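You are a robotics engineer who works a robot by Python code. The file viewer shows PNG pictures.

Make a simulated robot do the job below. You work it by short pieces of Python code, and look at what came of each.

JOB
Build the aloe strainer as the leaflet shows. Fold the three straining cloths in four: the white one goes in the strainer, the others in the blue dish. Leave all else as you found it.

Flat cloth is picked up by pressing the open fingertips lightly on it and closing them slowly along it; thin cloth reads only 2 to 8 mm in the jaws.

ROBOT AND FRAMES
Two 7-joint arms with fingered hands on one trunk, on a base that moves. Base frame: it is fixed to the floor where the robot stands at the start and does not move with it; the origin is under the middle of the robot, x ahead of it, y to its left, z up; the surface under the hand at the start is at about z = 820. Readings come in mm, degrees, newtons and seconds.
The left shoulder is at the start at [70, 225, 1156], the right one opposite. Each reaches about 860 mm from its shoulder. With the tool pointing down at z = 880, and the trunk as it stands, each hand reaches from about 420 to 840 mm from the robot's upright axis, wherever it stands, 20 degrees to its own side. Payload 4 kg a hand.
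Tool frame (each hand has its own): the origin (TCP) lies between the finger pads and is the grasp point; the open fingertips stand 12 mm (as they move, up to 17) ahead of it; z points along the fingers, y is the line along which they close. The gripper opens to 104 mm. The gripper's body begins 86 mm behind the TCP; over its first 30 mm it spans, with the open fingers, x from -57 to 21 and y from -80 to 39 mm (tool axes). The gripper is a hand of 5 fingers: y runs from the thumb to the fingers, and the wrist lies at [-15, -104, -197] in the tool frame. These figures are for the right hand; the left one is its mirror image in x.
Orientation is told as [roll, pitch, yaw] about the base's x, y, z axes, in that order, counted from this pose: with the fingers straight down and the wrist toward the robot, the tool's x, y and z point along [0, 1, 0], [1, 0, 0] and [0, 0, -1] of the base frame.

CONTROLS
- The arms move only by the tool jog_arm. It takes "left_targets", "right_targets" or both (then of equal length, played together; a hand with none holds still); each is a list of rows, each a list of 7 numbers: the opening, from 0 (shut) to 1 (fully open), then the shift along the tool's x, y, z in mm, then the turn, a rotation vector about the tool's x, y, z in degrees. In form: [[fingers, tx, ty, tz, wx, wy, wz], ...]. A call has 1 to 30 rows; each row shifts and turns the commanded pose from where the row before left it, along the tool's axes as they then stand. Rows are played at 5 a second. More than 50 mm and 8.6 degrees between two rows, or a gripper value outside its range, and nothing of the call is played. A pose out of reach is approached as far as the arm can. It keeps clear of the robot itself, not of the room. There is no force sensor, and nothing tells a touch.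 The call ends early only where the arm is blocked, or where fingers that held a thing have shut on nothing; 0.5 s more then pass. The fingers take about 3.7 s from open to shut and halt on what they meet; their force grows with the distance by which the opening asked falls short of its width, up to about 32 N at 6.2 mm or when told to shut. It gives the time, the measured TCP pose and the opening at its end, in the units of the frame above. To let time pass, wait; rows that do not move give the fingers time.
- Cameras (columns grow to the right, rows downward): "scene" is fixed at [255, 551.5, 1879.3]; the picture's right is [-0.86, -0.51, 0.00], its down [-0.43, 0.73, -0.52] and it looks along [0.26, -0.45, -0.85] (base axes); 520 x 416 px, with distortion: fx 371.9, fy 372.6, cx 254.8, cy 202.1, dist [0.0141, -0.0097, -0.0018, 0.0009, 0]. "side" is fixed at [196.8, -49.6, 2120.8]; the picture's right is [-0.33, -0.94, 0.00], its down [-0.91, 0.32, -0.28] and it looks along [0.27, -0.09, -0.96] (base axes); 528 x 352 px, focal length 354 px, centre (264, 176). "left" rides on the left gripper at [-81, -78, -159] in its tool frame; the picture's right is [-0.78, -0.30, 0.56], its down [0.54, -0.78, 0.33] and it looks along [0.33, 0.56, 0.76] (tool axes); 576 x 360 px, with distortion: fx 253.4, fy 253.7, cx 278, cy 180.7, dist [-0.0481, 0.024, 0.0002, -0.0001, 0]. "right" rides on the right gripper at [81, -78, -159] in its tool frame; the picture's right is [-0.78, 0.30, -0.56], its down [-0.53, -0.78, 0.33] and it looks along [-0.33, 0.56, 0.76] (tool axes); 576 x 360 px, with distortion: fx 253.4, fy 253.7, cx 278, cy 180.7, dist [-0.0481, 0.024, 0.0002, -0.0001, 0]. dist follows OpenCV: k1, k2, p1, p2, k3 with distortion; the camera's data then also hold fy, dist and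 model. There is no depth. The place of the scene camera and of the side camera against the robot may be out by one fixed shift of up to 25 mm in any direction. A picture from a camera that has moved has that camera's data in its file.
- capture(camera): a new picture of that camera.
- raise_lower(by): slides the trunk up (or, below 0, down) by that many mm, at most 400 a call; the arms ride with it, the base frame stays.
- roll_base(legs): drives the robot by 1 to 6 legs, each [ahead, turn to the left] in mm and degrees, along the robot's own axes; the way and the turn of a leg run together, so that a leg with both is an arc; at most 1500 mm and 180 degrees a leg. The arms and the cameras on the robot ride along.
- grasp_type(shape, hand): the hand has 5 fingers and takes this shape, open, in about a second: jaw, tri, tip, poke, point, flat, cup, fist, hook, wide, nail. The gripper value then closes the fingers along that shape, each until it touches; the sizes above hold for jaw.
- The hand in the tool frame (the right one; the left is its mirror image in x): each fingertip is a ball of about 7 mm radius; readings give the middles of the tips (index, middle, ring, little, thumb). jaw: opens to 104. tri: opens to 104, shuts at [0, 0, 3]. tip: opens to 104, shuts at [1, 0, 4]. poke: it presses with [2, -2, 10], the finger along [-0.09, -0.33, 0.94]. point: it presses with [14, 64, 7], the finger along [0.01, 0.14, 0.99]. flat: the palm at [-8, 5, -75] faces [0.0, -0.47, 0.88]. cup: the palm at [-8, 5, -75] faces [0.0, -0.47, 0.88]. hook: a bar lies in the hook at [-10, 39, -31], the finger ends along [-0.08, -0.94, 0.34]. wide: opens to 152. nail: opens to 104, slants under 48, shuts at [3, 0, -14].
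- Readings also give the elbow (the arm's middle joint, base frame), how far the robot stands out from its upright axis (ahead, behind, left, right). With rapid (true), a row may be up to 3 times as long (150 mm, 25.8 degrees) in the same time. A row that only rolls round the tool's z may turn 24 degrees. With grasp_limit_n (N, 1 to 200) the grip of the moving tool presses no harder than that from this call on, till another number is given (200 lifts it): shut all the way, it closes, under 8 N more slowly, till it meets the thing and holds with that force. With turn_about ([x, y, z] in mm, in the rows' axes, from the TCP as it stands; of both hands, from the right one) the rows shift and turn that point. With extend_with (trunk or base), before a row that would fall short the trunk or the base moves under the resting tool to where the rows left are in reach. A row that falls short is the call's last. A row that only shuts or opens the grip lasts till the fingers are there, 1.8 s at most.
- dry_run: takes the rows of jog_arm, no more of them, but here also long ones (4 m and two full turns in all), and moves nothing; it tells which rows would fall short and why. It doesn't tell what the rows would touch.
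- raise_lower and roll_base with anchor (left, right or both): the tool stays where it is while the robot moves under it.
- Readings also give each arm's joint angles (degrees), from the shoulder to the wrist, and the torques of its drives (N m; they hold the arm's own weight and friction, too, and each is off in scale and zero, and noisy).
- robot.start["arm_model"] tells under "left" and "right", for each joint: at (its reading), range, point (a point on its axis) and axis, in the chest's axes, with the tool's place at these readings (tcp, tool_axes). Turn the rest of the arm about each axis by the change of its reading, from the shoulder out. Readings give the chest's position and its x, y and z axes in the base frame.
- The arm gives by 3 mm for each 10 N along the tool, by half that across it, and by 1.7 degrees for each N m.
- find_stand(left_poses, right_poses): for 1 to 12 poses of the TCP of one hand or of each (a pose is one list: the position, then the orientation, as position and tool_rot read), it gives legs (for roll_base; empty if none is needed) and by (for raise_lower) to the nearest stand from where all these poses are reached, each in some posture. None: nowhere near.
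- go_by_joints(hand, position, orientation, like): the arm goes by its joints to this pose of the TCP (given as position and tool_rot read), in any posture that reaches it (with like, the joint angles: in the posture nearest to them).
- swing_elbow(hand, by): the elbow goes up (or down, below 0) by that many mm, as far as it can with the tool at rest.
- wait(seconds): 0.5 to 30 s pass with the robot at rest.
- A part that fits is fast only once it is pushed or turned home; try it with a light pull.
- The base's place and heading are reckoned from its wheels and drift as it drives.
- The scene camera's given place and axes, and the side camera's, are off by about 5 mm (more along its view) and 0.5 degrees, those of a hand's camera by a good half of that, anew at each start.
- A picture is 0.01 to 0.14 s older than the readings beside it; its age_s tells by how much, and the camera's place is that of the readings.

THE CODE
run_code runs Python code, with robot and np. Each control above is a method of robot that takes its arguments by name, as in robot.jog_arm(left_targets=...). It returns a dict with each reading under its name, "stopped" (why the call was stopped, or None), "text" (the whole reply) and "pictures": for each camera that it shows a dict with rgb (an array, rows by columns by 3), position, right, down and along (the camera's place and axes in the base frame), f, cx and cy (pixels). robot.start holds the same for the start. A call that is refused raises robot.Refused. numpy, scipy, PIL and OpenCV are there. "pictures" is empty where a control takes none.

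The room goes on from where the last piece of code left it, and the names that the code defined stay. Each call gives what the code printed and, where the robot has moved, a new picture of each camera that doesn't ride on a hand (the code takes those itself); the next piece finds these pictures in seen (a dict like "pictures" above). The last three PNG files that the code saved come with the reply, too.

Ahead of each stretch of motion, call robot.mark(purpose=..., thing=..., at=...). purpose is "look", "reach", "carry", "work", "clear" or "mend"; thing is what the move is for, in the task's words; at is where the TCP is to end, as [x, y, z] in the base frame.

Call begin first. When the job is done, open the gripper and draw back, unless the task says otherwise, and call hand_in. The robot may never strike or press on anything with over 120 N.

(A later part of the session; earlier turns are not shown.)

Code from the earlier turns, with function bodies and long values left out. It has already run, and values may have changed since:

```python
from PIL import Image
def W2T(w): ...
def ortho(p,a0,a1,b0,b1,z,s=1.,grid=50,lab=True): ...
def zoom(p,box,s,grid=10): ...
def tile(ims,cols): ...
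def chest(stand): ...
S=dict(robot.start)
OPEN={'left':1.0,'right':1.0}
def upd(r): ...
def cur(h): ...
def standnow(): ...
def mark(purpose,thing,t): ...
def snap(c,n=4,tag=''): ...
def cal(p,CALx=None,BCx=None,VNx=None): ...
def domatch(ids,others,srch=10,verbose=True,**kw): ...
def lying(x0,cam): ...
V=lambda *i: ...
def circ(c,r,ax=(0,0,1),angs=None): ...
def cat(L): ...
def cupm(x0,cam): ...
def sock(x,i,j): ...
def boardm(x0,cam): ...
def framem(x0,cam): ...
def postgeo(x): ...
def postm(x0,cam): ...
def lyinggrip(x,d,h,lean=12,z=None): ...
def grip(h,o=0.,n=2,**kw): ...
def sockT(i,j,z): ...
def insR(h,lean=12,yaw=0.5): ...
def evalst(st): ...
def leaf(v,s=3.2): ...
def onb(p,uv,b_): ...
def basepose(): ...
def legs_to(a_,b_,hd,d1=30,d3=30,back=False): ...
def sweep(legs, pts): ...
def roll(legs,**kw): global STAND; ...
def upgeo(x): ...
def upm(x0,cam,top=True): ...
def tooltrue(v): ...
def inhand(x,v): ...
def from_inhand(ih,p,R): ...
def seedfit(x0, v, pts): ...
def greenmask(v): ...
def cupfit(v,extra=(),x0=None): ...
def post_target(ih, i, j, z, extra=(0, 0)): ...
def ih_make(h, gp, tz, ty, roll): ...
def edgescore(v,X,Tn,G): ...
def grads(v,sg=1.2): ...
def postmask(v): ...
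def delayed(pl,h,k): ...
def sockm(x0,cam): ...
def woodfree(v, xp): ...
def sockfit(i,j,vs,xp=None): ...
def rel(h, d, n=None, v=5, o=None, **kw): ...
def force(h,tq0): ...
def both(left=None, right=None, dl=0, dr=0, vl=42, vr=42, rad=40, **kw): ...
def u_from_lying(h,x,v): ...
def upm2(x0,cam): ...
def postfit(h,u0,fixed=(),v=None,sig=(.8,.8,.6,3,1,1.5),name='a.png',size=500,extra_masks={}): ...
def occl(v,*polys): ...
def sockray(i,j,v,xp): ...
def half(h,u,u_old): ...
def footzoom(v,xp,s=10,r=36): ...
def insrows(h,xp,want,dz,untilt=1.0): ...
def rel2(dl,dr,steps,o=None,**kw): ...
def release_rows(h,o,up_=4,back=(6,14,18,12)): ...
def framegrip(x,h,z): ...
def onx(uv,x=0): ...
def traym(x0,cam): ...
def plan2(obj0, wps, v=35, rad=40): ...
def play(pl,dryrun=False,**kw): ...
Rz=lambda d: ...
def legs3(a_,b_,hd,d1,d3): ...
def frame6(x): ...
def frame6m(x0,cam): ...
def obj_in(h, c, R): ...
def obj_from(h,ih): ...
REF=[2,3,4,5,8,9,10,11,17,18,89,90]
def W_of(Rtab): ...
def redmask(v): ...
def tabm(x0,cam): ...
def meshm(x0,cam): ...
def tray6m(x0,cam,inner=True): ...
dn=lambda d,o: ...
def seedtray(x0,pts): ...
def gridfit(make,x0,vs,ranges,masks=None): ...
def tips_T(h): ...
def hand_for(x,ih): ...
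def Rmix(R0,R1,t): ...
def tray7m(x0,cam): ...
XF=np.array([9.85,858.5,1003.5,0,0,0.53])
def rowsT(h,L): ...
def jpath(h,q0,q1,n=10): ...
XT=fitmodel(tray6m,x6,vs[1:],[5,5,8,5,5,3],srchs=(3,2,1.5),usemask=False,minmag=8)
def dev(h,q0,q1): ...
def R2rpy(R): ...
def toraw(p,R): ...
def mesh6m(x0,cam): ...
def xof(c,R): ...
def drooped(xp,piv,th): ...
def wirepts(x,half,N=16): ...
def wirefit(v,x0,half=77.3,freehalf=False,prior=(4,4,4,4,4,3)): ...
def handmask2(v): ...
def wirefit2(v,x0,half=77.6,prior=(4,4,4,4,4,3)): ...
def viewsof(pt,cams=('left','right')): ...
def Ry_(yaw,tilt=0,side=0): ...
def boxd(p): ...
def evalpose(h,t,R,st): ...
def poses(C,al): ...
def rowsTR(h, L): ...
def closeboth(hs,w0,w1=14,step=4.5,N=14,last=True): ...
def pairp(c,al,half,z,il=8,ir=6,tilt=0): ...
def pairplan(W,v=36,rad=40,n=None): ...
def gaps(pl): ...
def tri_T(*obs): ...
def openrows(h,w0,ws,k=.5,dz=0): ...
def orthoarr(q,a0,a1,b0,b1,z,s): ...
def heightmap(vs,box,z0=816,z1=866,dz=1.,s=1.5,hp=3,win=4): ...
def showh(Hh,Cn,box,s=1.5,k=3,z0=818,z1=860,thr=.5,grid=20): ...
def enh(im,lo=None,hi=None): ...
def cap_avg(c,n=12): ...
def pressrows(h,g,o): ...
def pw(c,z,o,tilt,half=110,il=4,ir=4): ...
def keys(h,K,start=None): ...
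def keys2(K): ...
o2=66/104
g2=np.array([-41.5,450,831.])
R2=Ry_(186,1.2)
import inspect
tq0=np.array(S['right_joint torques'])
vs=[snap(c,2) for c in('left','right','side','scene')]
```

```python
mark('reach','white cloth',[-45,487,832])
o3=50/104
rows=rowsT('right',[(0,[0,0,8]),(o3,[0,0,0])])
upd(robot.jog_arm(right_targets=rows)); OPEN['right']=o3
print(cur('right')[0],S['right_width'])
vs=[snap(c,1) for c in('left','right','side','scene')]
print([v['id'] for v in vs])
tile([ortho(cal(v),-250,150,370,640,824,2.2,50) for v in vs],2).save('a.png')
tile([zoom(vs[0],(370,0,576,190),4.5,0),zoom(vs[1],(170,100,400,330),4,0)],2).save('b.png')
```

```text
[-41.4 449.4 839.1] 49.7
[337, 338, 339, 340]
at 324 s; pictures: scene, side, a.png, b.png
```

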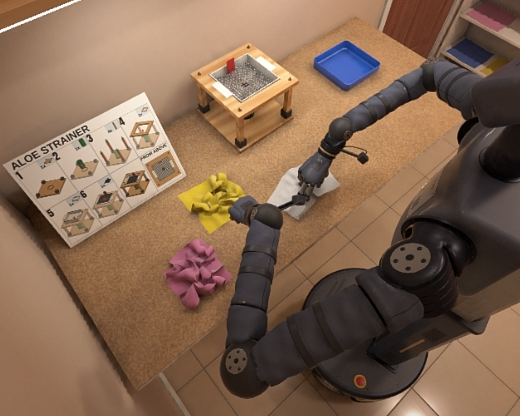

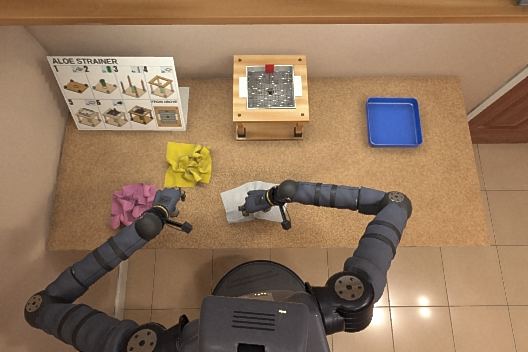

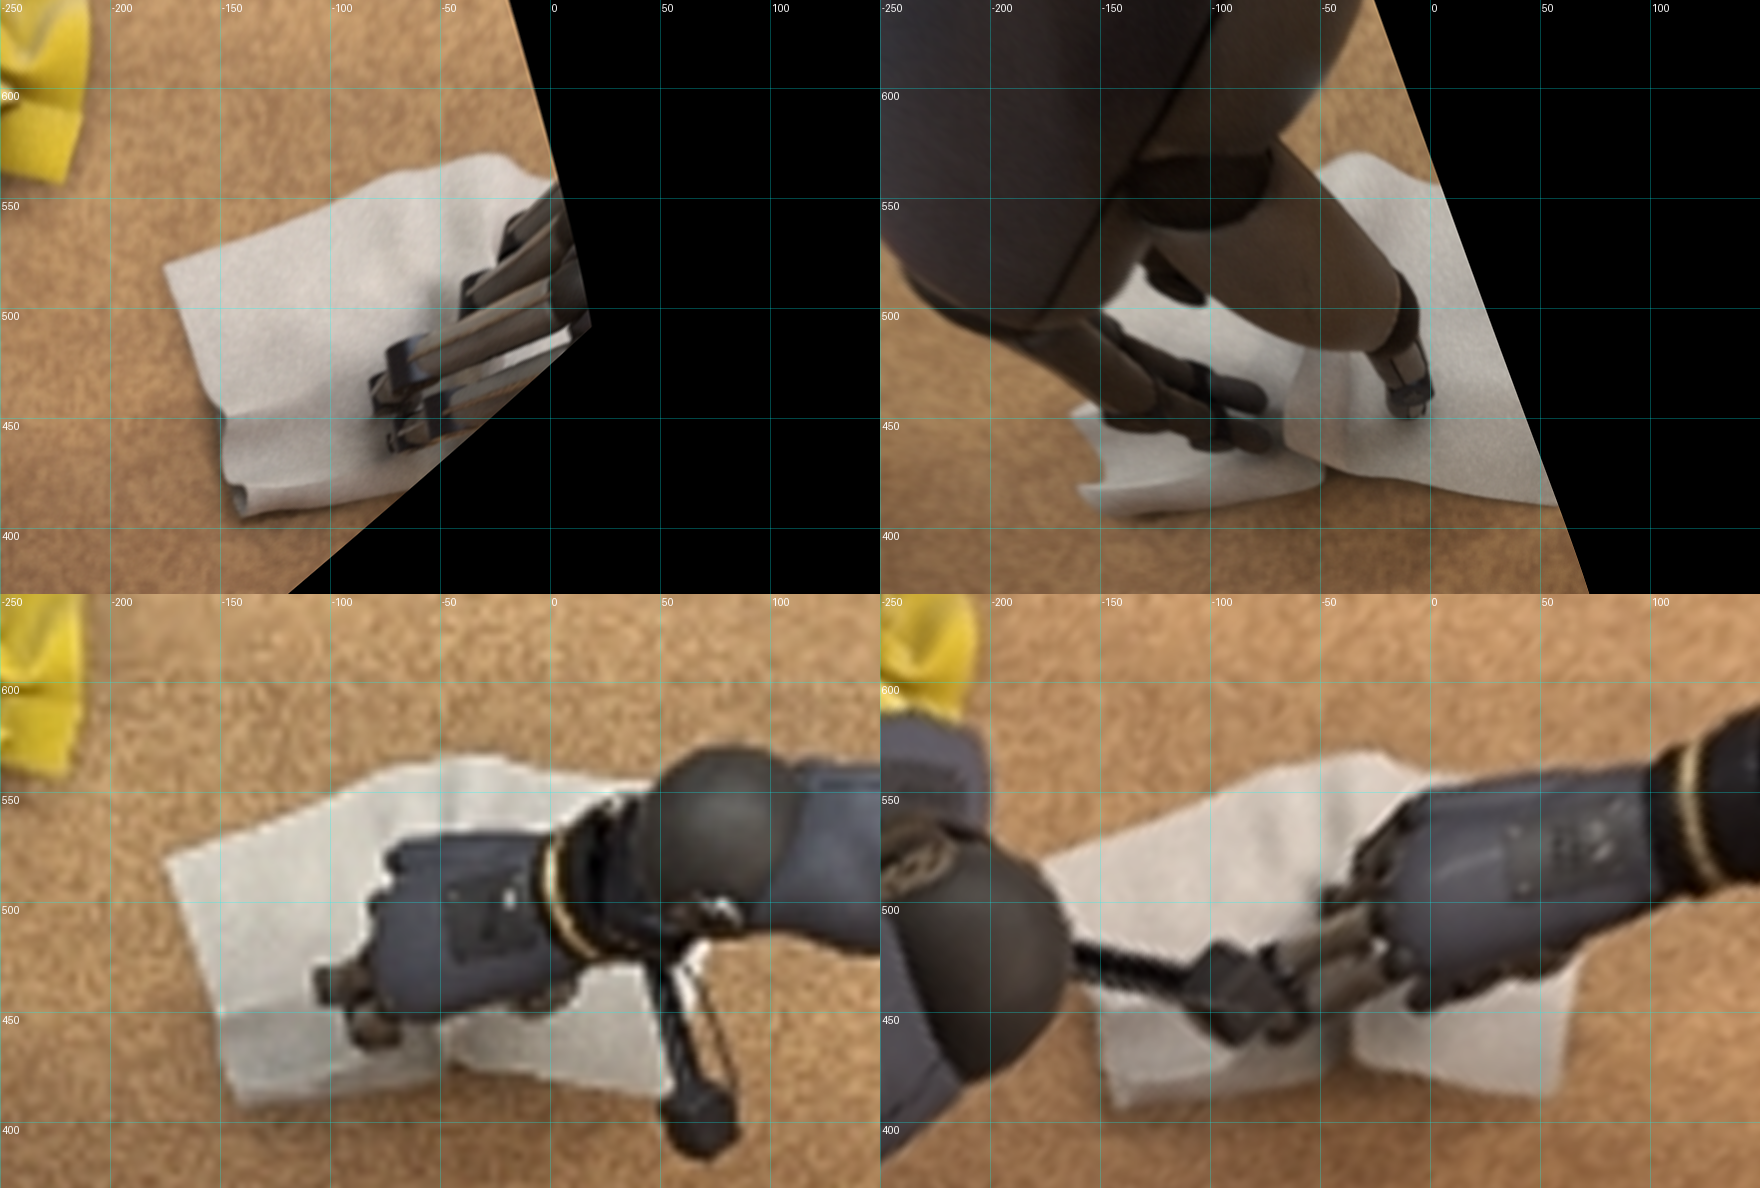

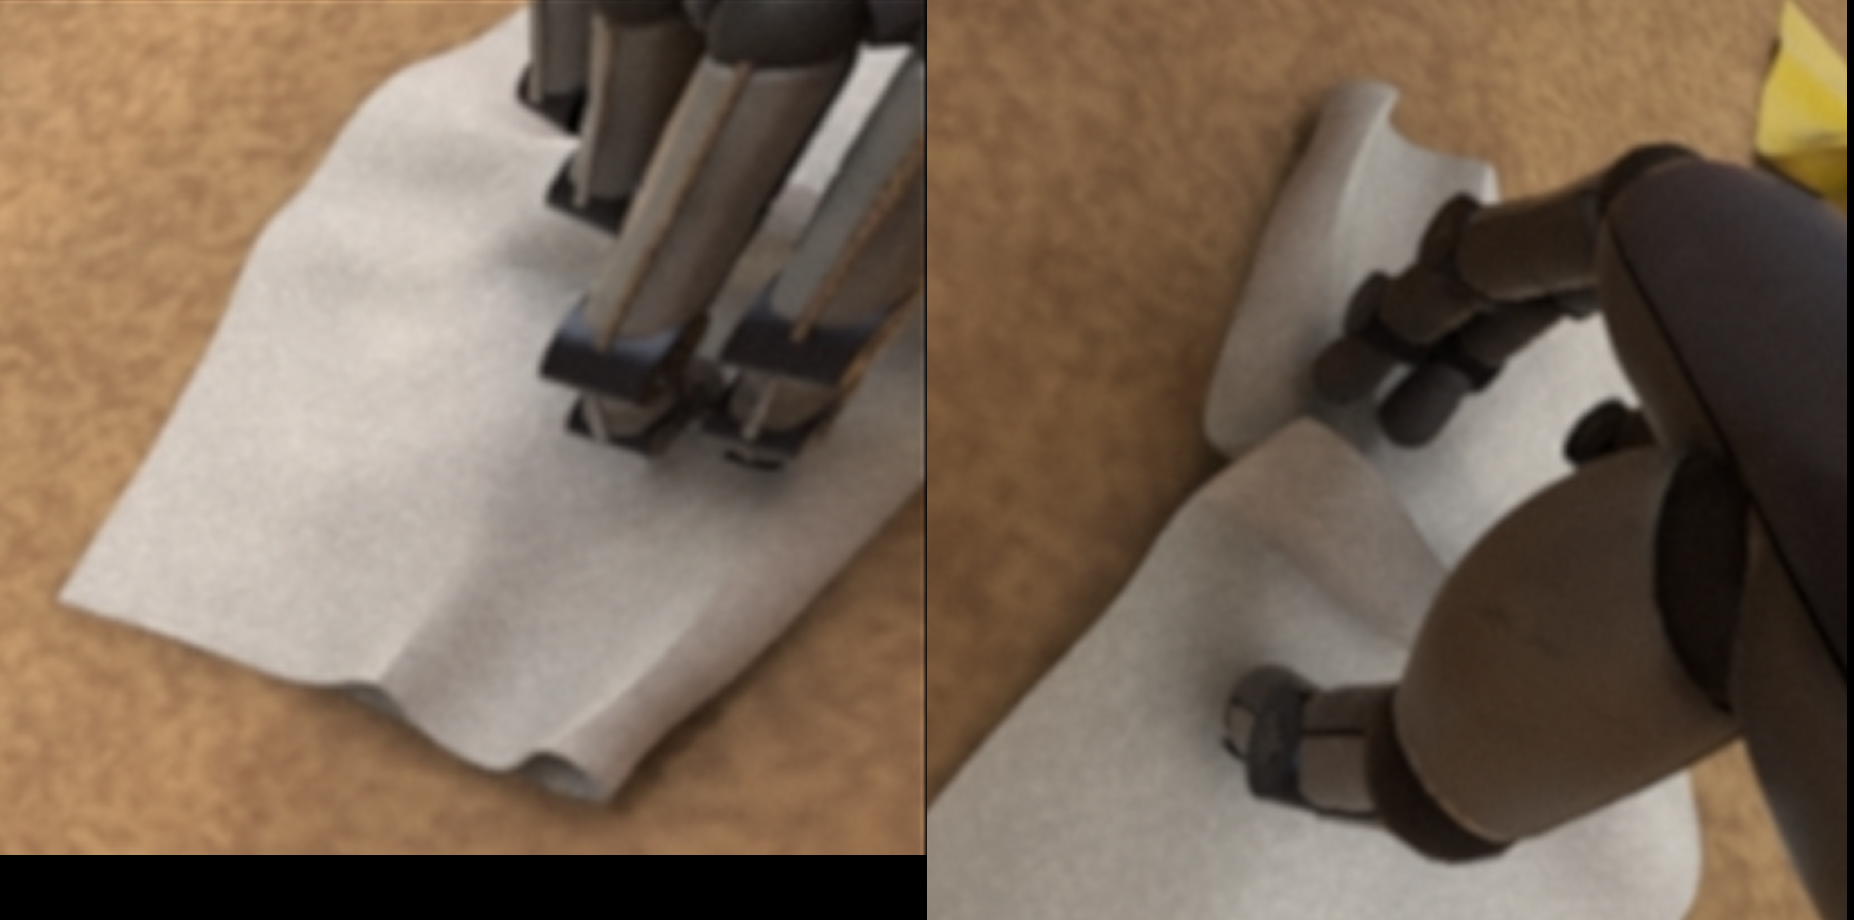

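```python
print(S['right_fingertips'])
o3=56/104; g3=np.array([-44,487,830.5])
d=g3-cur('right')[0]
mark('reach','white cloth',g3)
tq0=np.array(S['right_joint torques'])
rows=rowsTR('right',[(o3,[d[0]/2,d[1]/2,1],-1.5),(o3,[d[0]/2,d[1]/2,-1],-1.5),(o3,[0,0,d[2]*.6],0),(o3,[0,0,d[2]*.4],0)])
upd(robot.jog_arm(right_targets=rows)); OPEN['right']=o3
print(cur('right')[0],force('right',tq0),S['right_width'])
v0=snap('right',1)
mark('work','white cloth',g3)
closeboth(('right',),56,22,6,14)
vs=[snap(c,1) for c in('left','right','side','scene')]
print([v['id'] for v in vs])
tile([ortho(cal(v),-250,150,370,640,824,2.2,50) for v in vs],2).save('a.png')
tile([zoom(vs[0],(370,0,576,190),4.5,0),zoom(vs[1],(170,100,400,330),4,0)],2).save('b.png')
```

```text
[[8.6, 32.2, 3.9], [-8.2, 32.1, 3.9], [-25.3, -7.7, -55.6], [-36.0, -7.5, -62.1], [0.5, -32.9, 2.2]]
[-44.7 487.3 832.9] [ 0.  -0.4  3.3] 55.8
right w 10.4 [[7.5, 11.2, 1.9], [-7.5, 10.1, 2.3], [0.8, -4.1, 0.1]] [-44.6 487.3 831.7]
[342, 343, 344, 345]
at 329 s; pictures: scene, side, a.png, b.png
```

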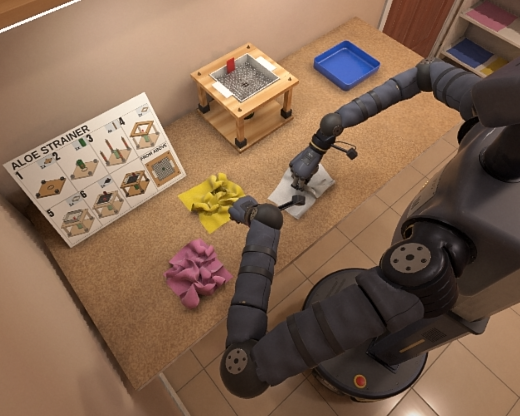

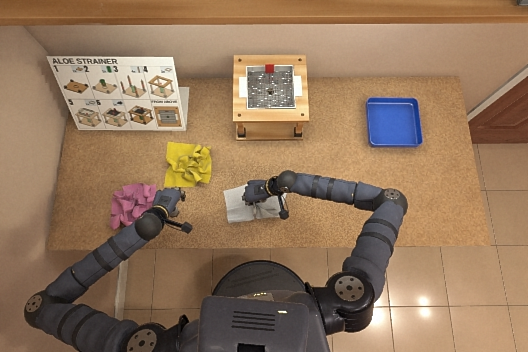

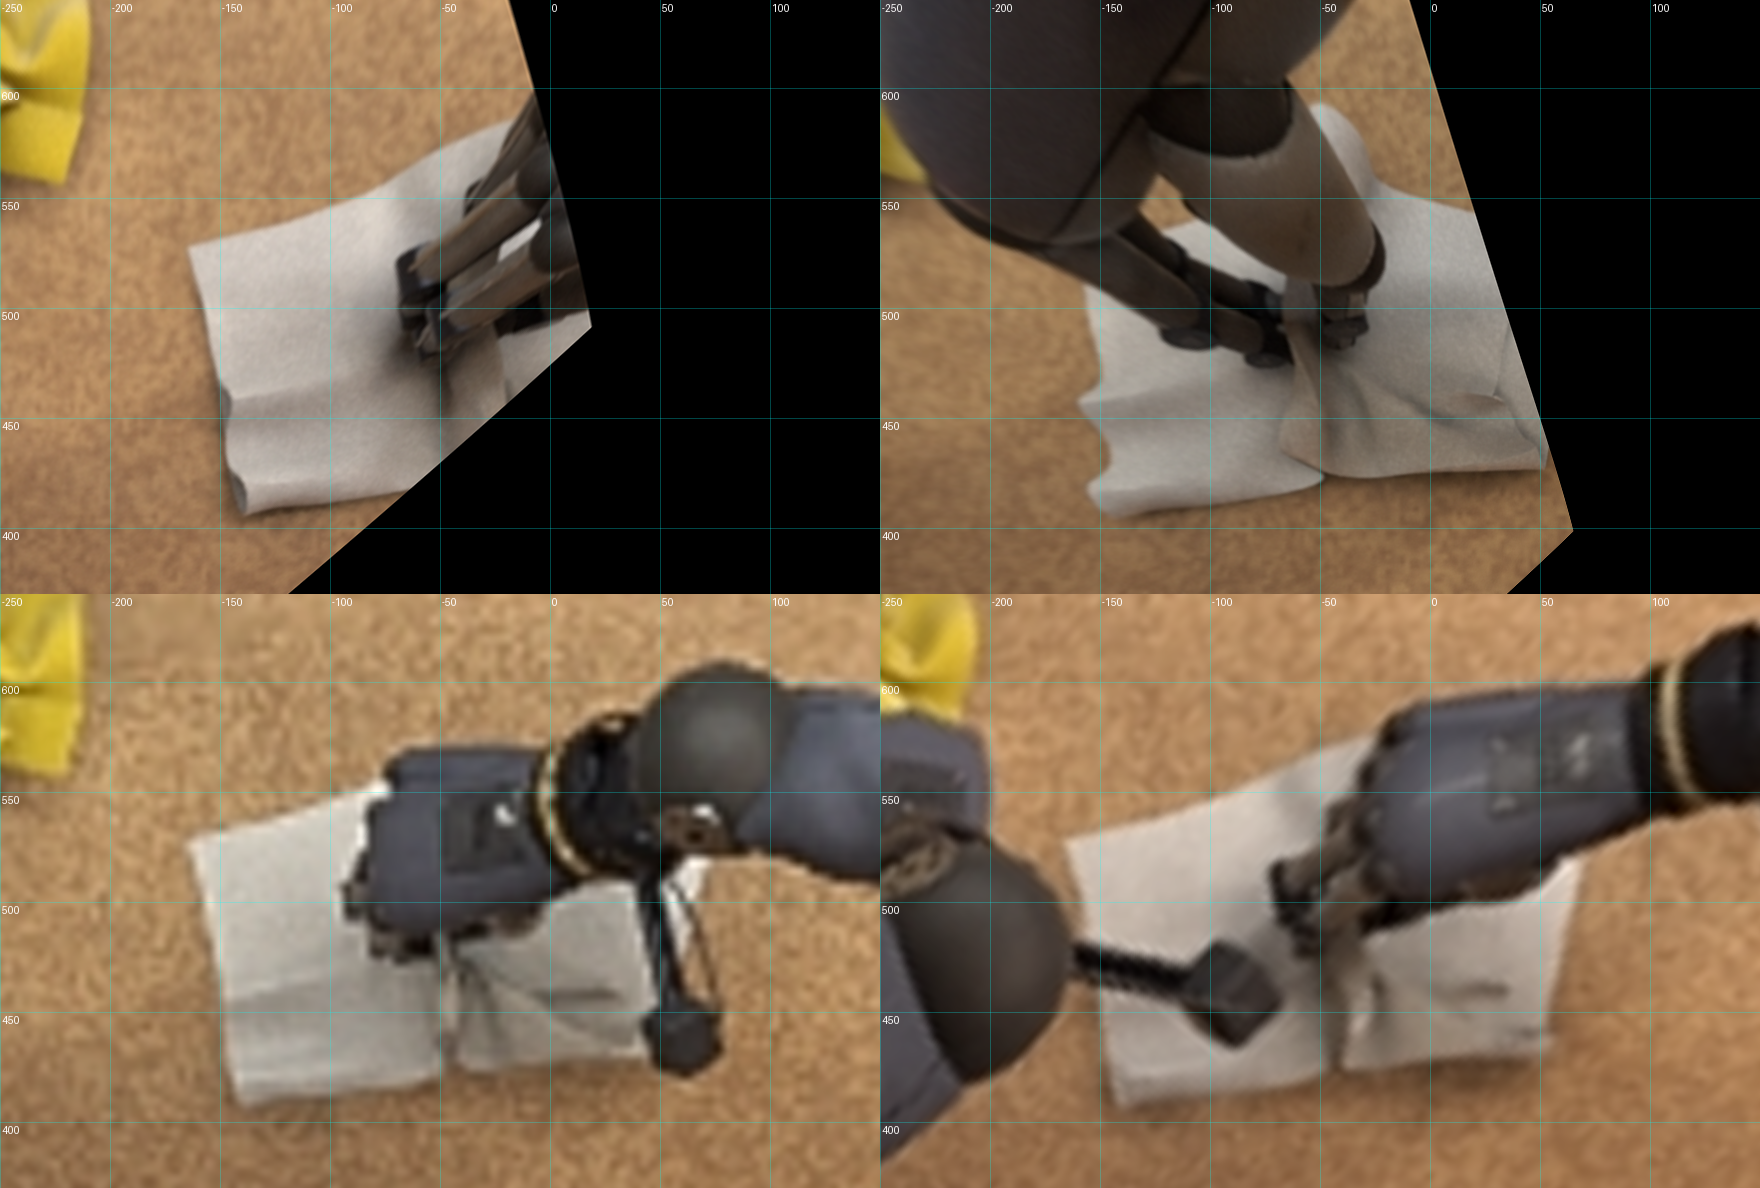

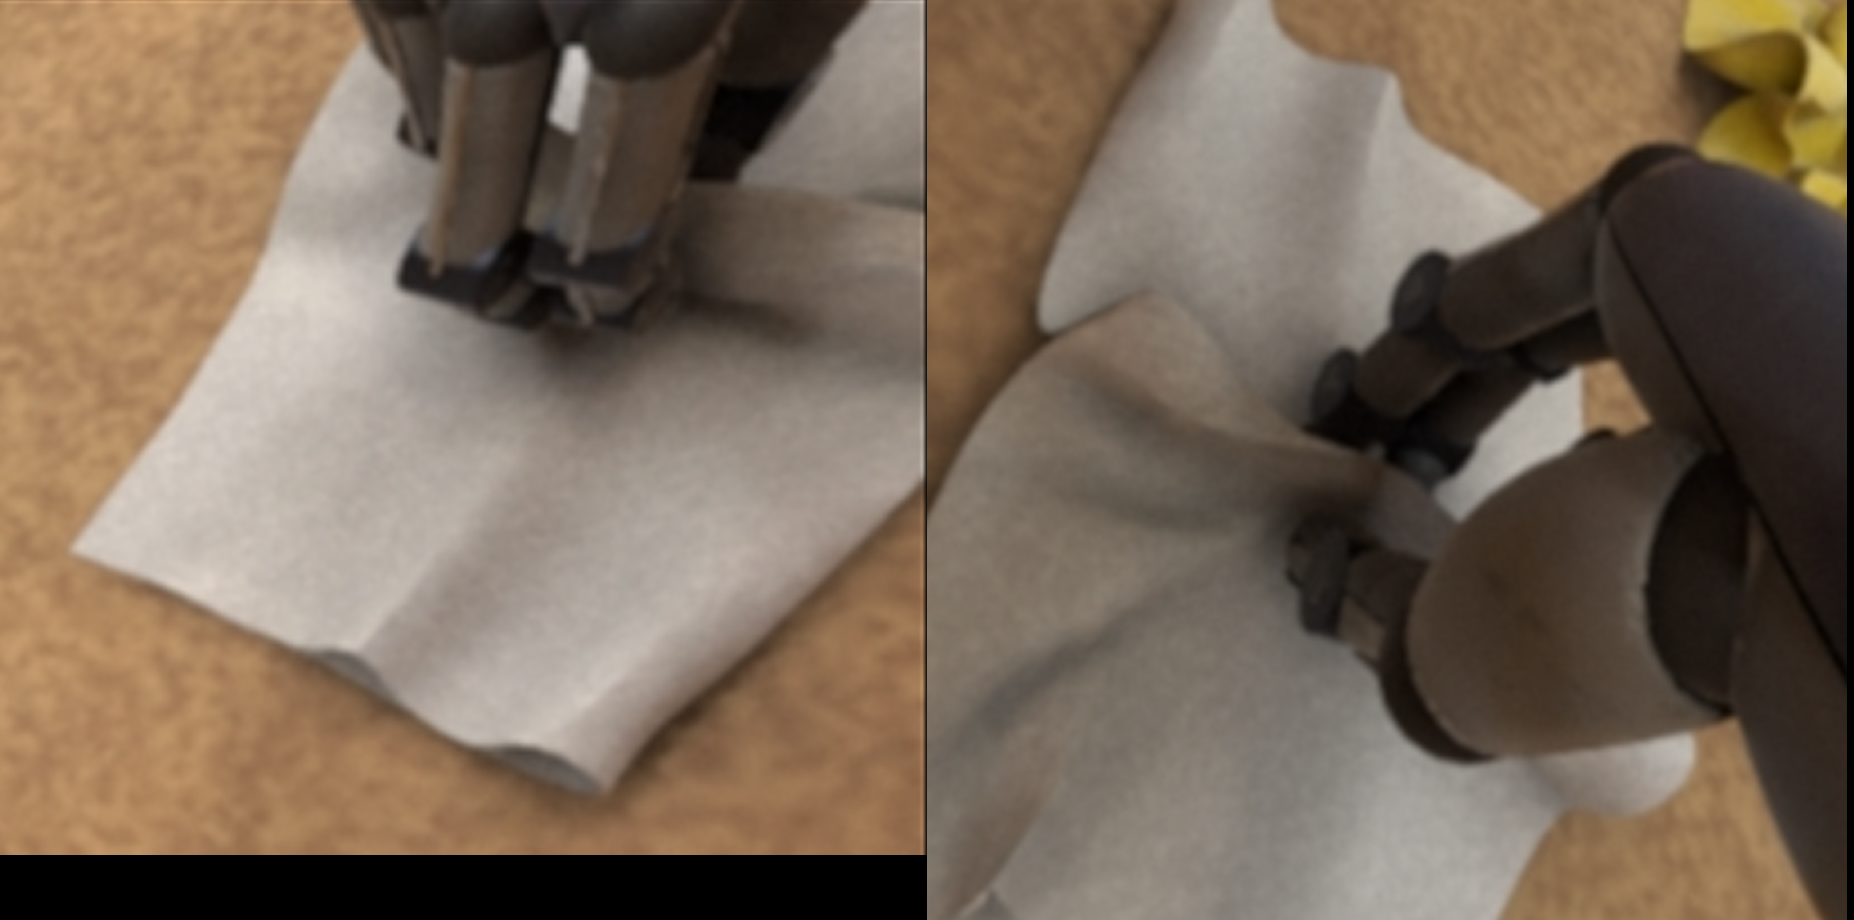

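```python
mark('work','white cloth',[-44,487,975])
upd(robot.jog_arm(right_targets=rowsT('right',[(0,[0,0,8]),(0,[0,0,12]),(0,[0,0,12]),(0,[0,0,10])])))
print(cur('right')[0],S['right_width'])
vs=[snap(c,1) for c in('left','right','side','scene')]
print([v['id'] for v in vs])
tile([ortho(cal(v),-250,150,370,640,824,2.2,50) for v in vs],2).save('a.png')
tile([zoom(vs[0],(370,0,576,190),4.5,0),zoom(vs[1],(150,100,400,350),3.7,0)],2).save('b.png')
```

```text
[-44.  487.3 873. ] 7.9
[346, 347, 348, 349]
at 330 s; pictures: scene, side, a.png, b.png
```

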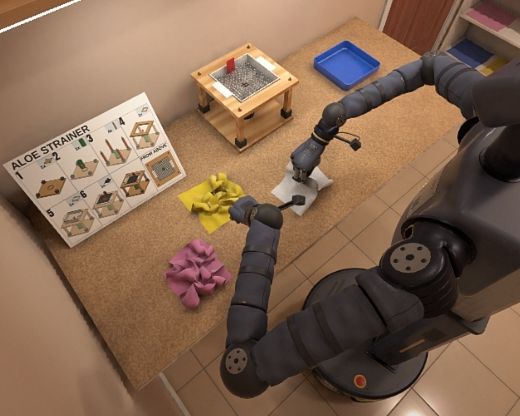

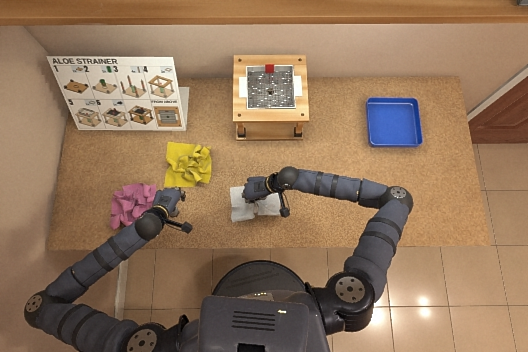

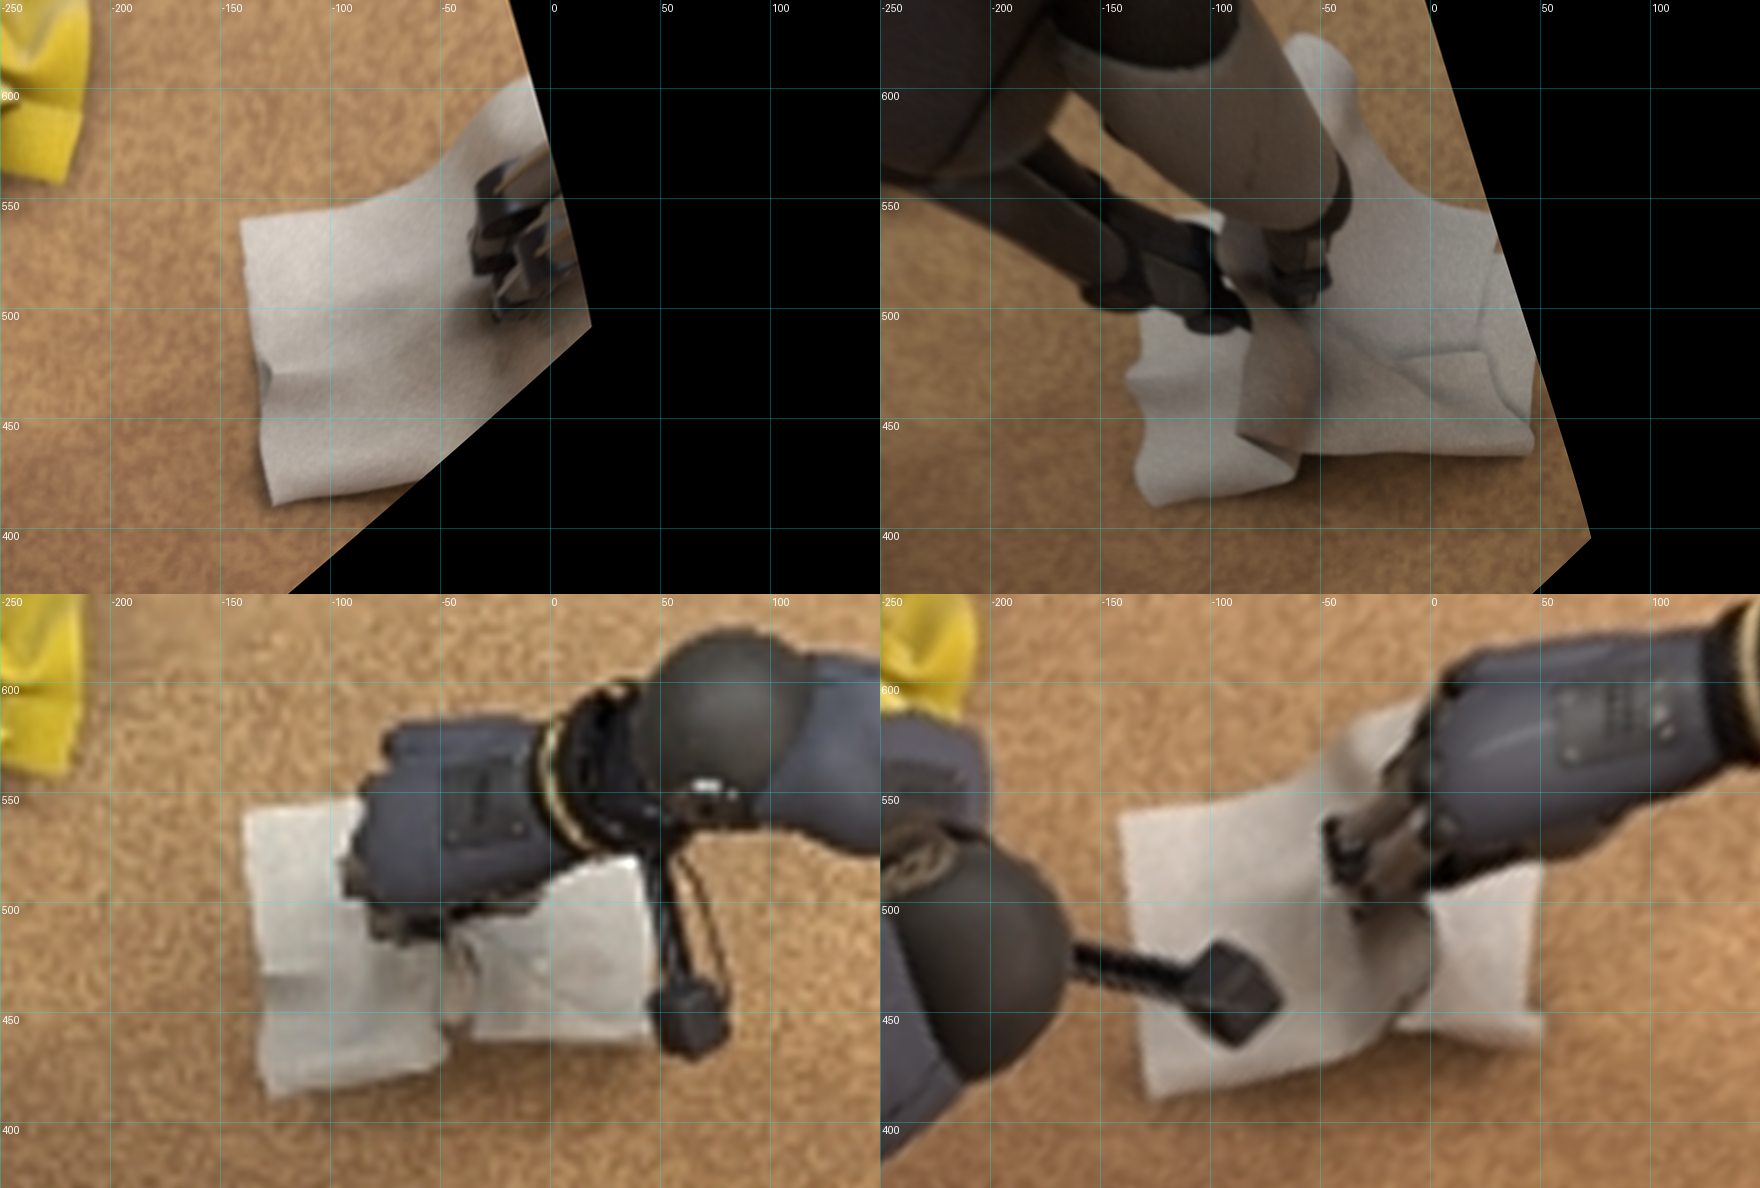

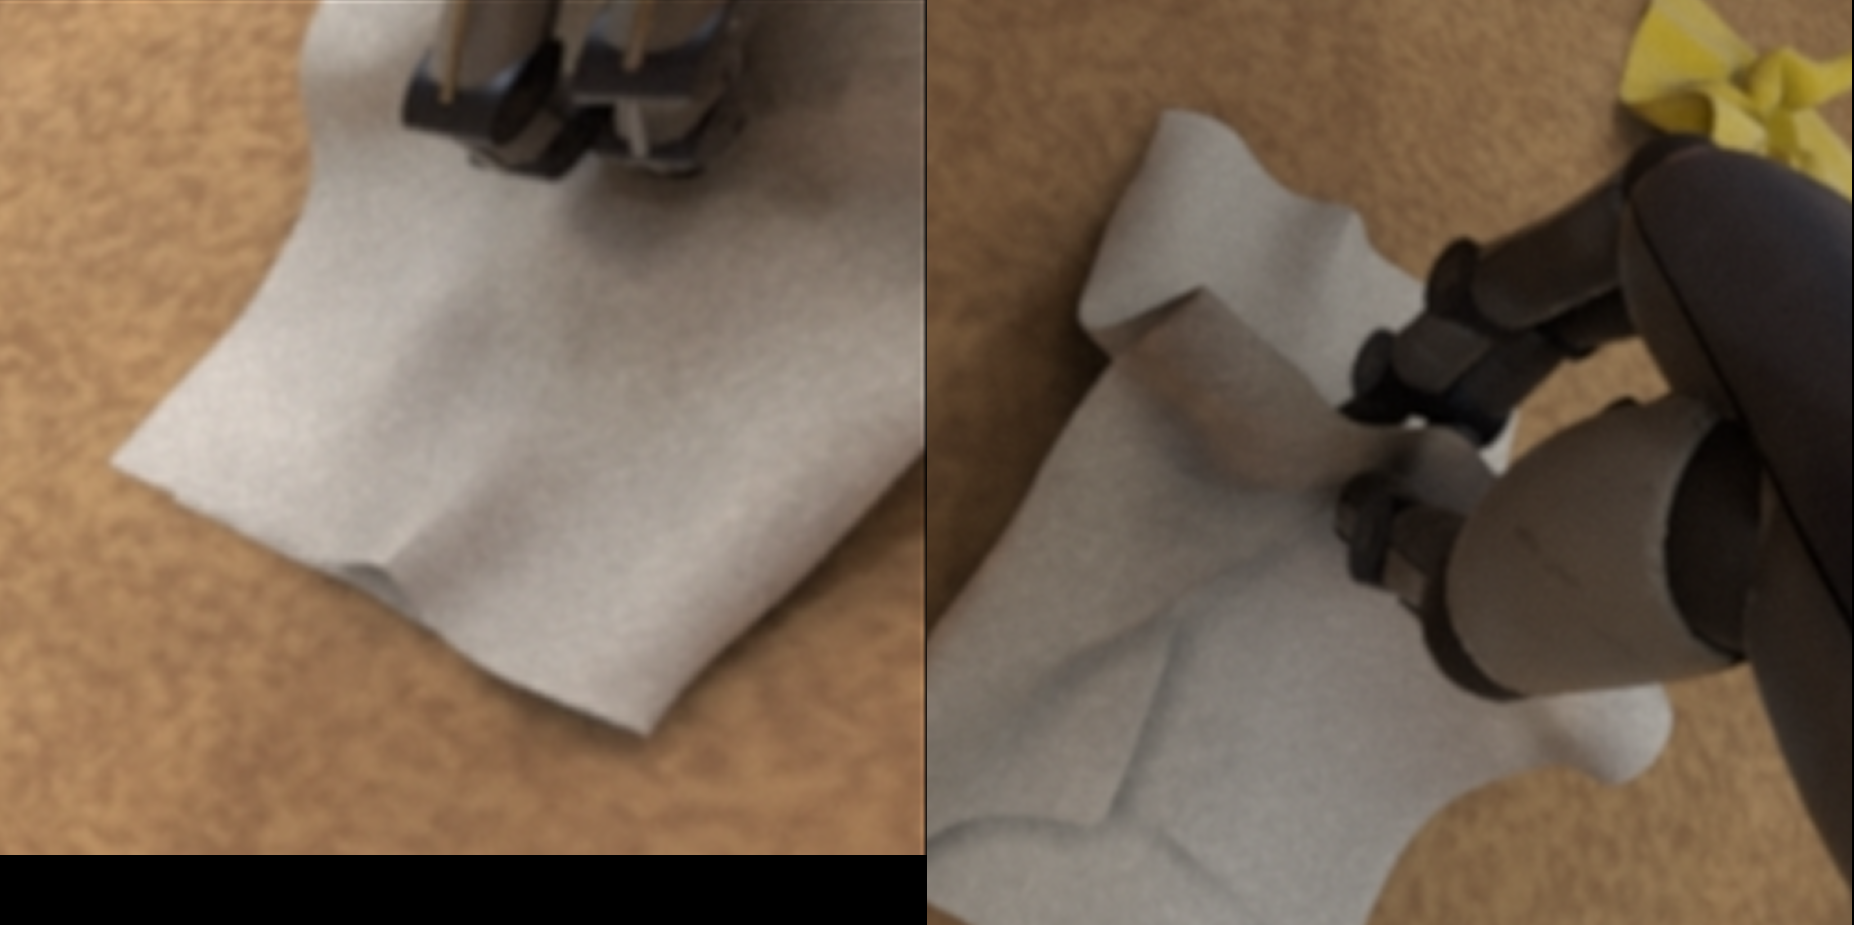

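```python
upd(robot.jog_arm(right_targets=rowsT('right',[(0,[0,0,12])]+[(0,[0,0,18])]*5+[(0,[0,0,14])])))
print(cur('right')[0],S['right_width'])
vs=[snap(c,1) for c in('left','right','side','scene')]
print([v['id'] for v in vs])
tile([zoom(vs[0],(330,0,576,200),3.7,0),zoom(vs[1],(150,120,400,350),3.7,0),zoom(vs[2],(210,155,320,240),8,0),zoom(vs[3],(260,130,365,225),8,0)],2).save('b.png')
```

```text
[-43.5 487.4 988.9] 7.9
[350, 351, 352, 353]
at 332 s; pictures: scene, side, b.png
```

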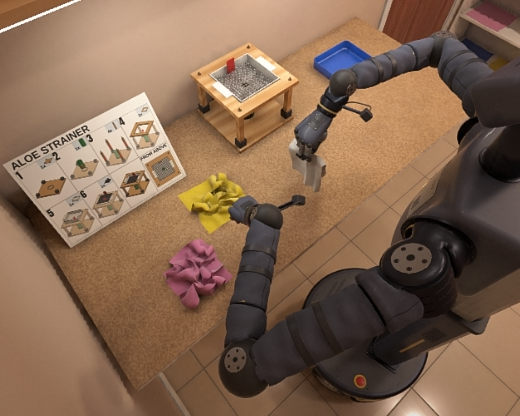

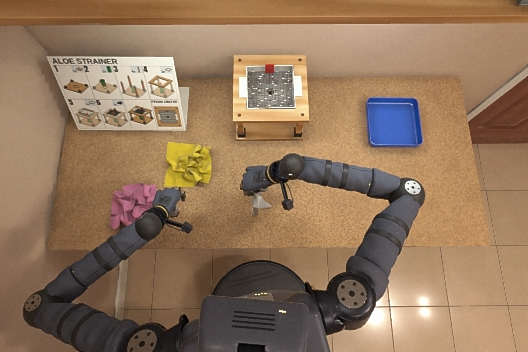

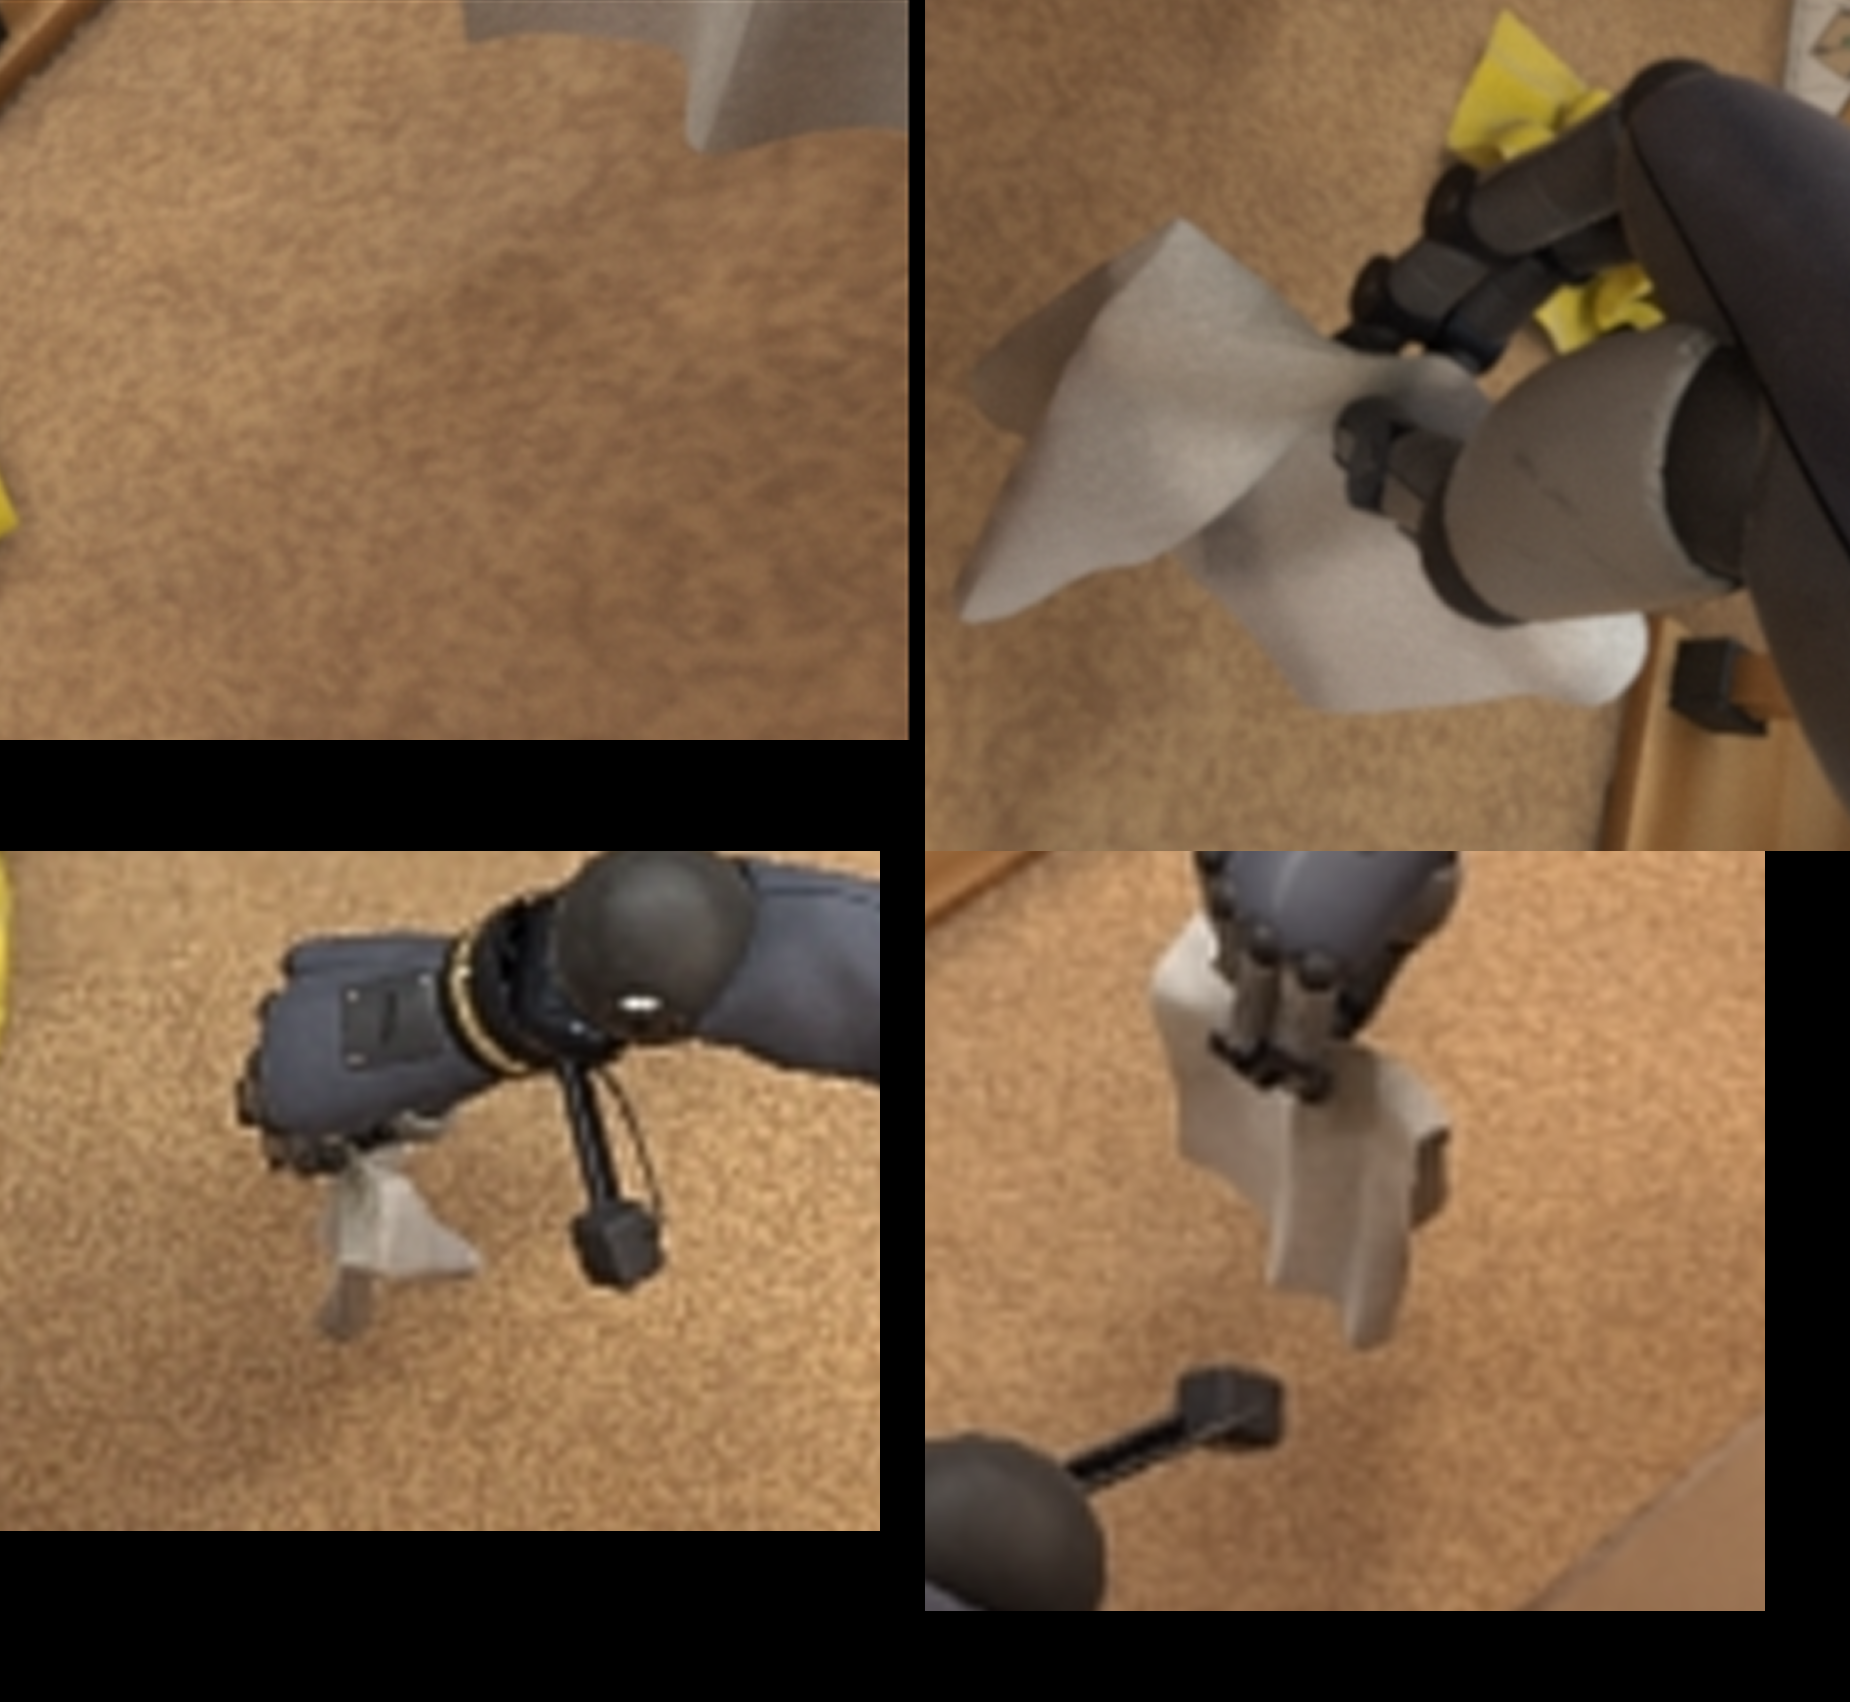

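```python
P0=cur('right')[0]
obs={'A':[(351,(160.8,287)),(352,(269.8,206.8)),(353,(324.4,174.9))],'B':[(351,(163.5,224)),(352,(251.9,215.5)),(353,(315.6,191.8))],'C':[(351,(219.5,179.5)),(352,(252.5,205.5)),(353,(321.3,166))],'E':[(351,(343,293)),(353,(294,138))],'F':[(350,(455.7,11.4)),(353,(292,167.4))],'G':[(350,(519,40.5)),(353,(303.8,183.6))]}
for k,o in obs.items():
    X,e=tri_T(*o); print(k,np.round(X),np.round(X-P0),e)
print(basepose(), W2T([basepose()[0],basepose()[1],0]), XT, XF)
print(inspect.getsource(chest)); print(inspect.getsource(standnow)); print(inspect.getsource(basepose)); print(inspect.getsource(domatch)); print(REF)
```

```text
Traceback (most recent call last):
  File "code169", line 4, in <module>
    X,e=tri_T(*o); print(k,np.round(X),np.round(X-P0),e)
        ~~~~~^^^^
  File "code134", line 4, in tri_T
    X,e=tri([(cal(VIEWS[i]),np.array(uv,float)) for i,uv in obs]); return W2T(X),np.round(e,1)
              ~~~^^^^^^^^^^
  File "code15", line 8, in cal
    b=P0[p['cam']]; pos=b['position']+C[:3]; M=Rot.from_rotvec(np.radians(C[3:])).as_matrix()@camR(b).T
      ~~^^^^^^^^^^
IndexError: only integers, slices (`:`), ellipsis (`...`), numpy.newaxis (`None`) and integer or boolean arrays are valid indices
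at 332 s; pictures: none, as the robot has not moved
```

```python
import linecache
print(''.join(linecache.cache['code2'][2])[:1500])
P0=dict(robot.start['pictures'])
print([ (np.round(P0[c]['position'],1),np.round(V(352 if c=='side' else 353)[0]['position'],1)) for c in('side','scene')])
pt_=cur('right')[0]
for k,o in obs.items():
    X,e=tri_T(*o); print(k,np.round(X),np.round(X-pt_),e)
print(basepose(), W2T([basepose()[0],basepose()[1],0]), XT, XF)
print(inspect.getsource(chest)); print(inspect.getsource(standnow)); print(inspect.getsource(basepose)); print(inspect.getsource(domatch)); print(REF)
```

```text
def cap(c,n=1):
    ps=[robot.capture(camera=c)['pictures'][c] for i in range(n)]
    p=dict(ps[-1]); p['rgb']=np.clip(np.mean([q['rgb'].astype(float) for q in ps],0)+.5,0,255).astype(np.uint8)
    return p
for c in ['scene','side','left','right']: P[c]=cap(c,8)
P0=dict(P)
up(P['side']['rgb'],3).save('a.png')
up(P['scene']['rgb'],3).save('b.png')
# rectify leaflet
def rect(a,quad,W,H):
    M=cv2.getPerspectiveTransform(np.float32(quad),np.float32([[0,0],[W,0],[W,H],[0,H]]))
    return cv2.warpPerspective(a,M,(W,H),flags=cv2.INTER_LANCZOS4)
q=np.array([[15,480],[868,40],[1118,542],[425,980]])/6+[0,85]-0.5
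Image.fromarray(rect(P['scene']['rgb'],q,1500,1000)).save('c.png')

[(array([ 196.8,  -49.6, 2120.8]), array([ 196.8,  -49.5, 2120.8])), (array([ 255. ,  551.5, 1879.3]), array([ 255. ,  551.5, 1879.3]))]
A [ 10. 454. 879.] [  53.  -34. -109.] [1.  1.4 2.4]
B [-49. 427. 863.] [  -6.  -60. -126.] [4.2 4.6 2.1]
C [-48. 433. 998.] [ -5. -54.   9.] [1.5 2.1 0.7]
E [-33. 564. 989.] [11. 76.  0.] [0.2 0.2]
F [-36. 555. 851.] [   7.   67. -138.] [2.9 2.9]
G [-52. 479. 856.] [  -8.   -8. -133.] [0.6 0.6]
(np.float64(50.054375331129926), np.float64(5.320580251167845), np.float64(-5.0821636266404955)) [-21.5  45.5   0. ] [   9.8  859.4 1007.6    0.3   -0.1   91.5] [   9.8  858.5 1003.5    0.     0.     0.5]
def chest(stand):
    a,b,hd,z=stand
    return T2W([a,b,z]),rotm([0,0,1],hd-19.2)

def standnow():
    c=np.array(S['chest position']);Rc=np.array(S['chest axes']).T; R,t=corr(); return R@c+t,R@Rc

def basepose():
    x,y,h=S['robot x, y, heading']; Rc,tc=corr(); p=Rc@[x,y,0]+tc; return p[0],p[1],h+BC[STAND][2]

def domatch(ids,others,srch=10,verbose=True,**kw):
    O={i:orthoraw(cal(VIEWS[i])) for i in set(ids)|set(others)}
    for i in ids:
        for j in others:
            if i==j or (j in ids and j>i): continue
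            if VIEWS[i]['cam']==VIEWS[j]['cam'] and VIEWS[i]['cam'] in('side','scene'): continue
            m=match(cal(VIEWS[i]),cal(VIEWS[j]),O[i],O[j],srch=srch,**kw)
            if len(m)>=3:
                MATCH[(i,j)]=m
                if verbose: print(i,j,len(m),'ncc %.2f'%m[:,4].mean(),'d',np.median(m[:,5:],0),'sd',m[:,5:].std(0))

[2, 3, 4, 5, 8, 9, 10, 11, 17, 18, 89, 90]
at 332 s; pictures: none, as the robot has not moved
```

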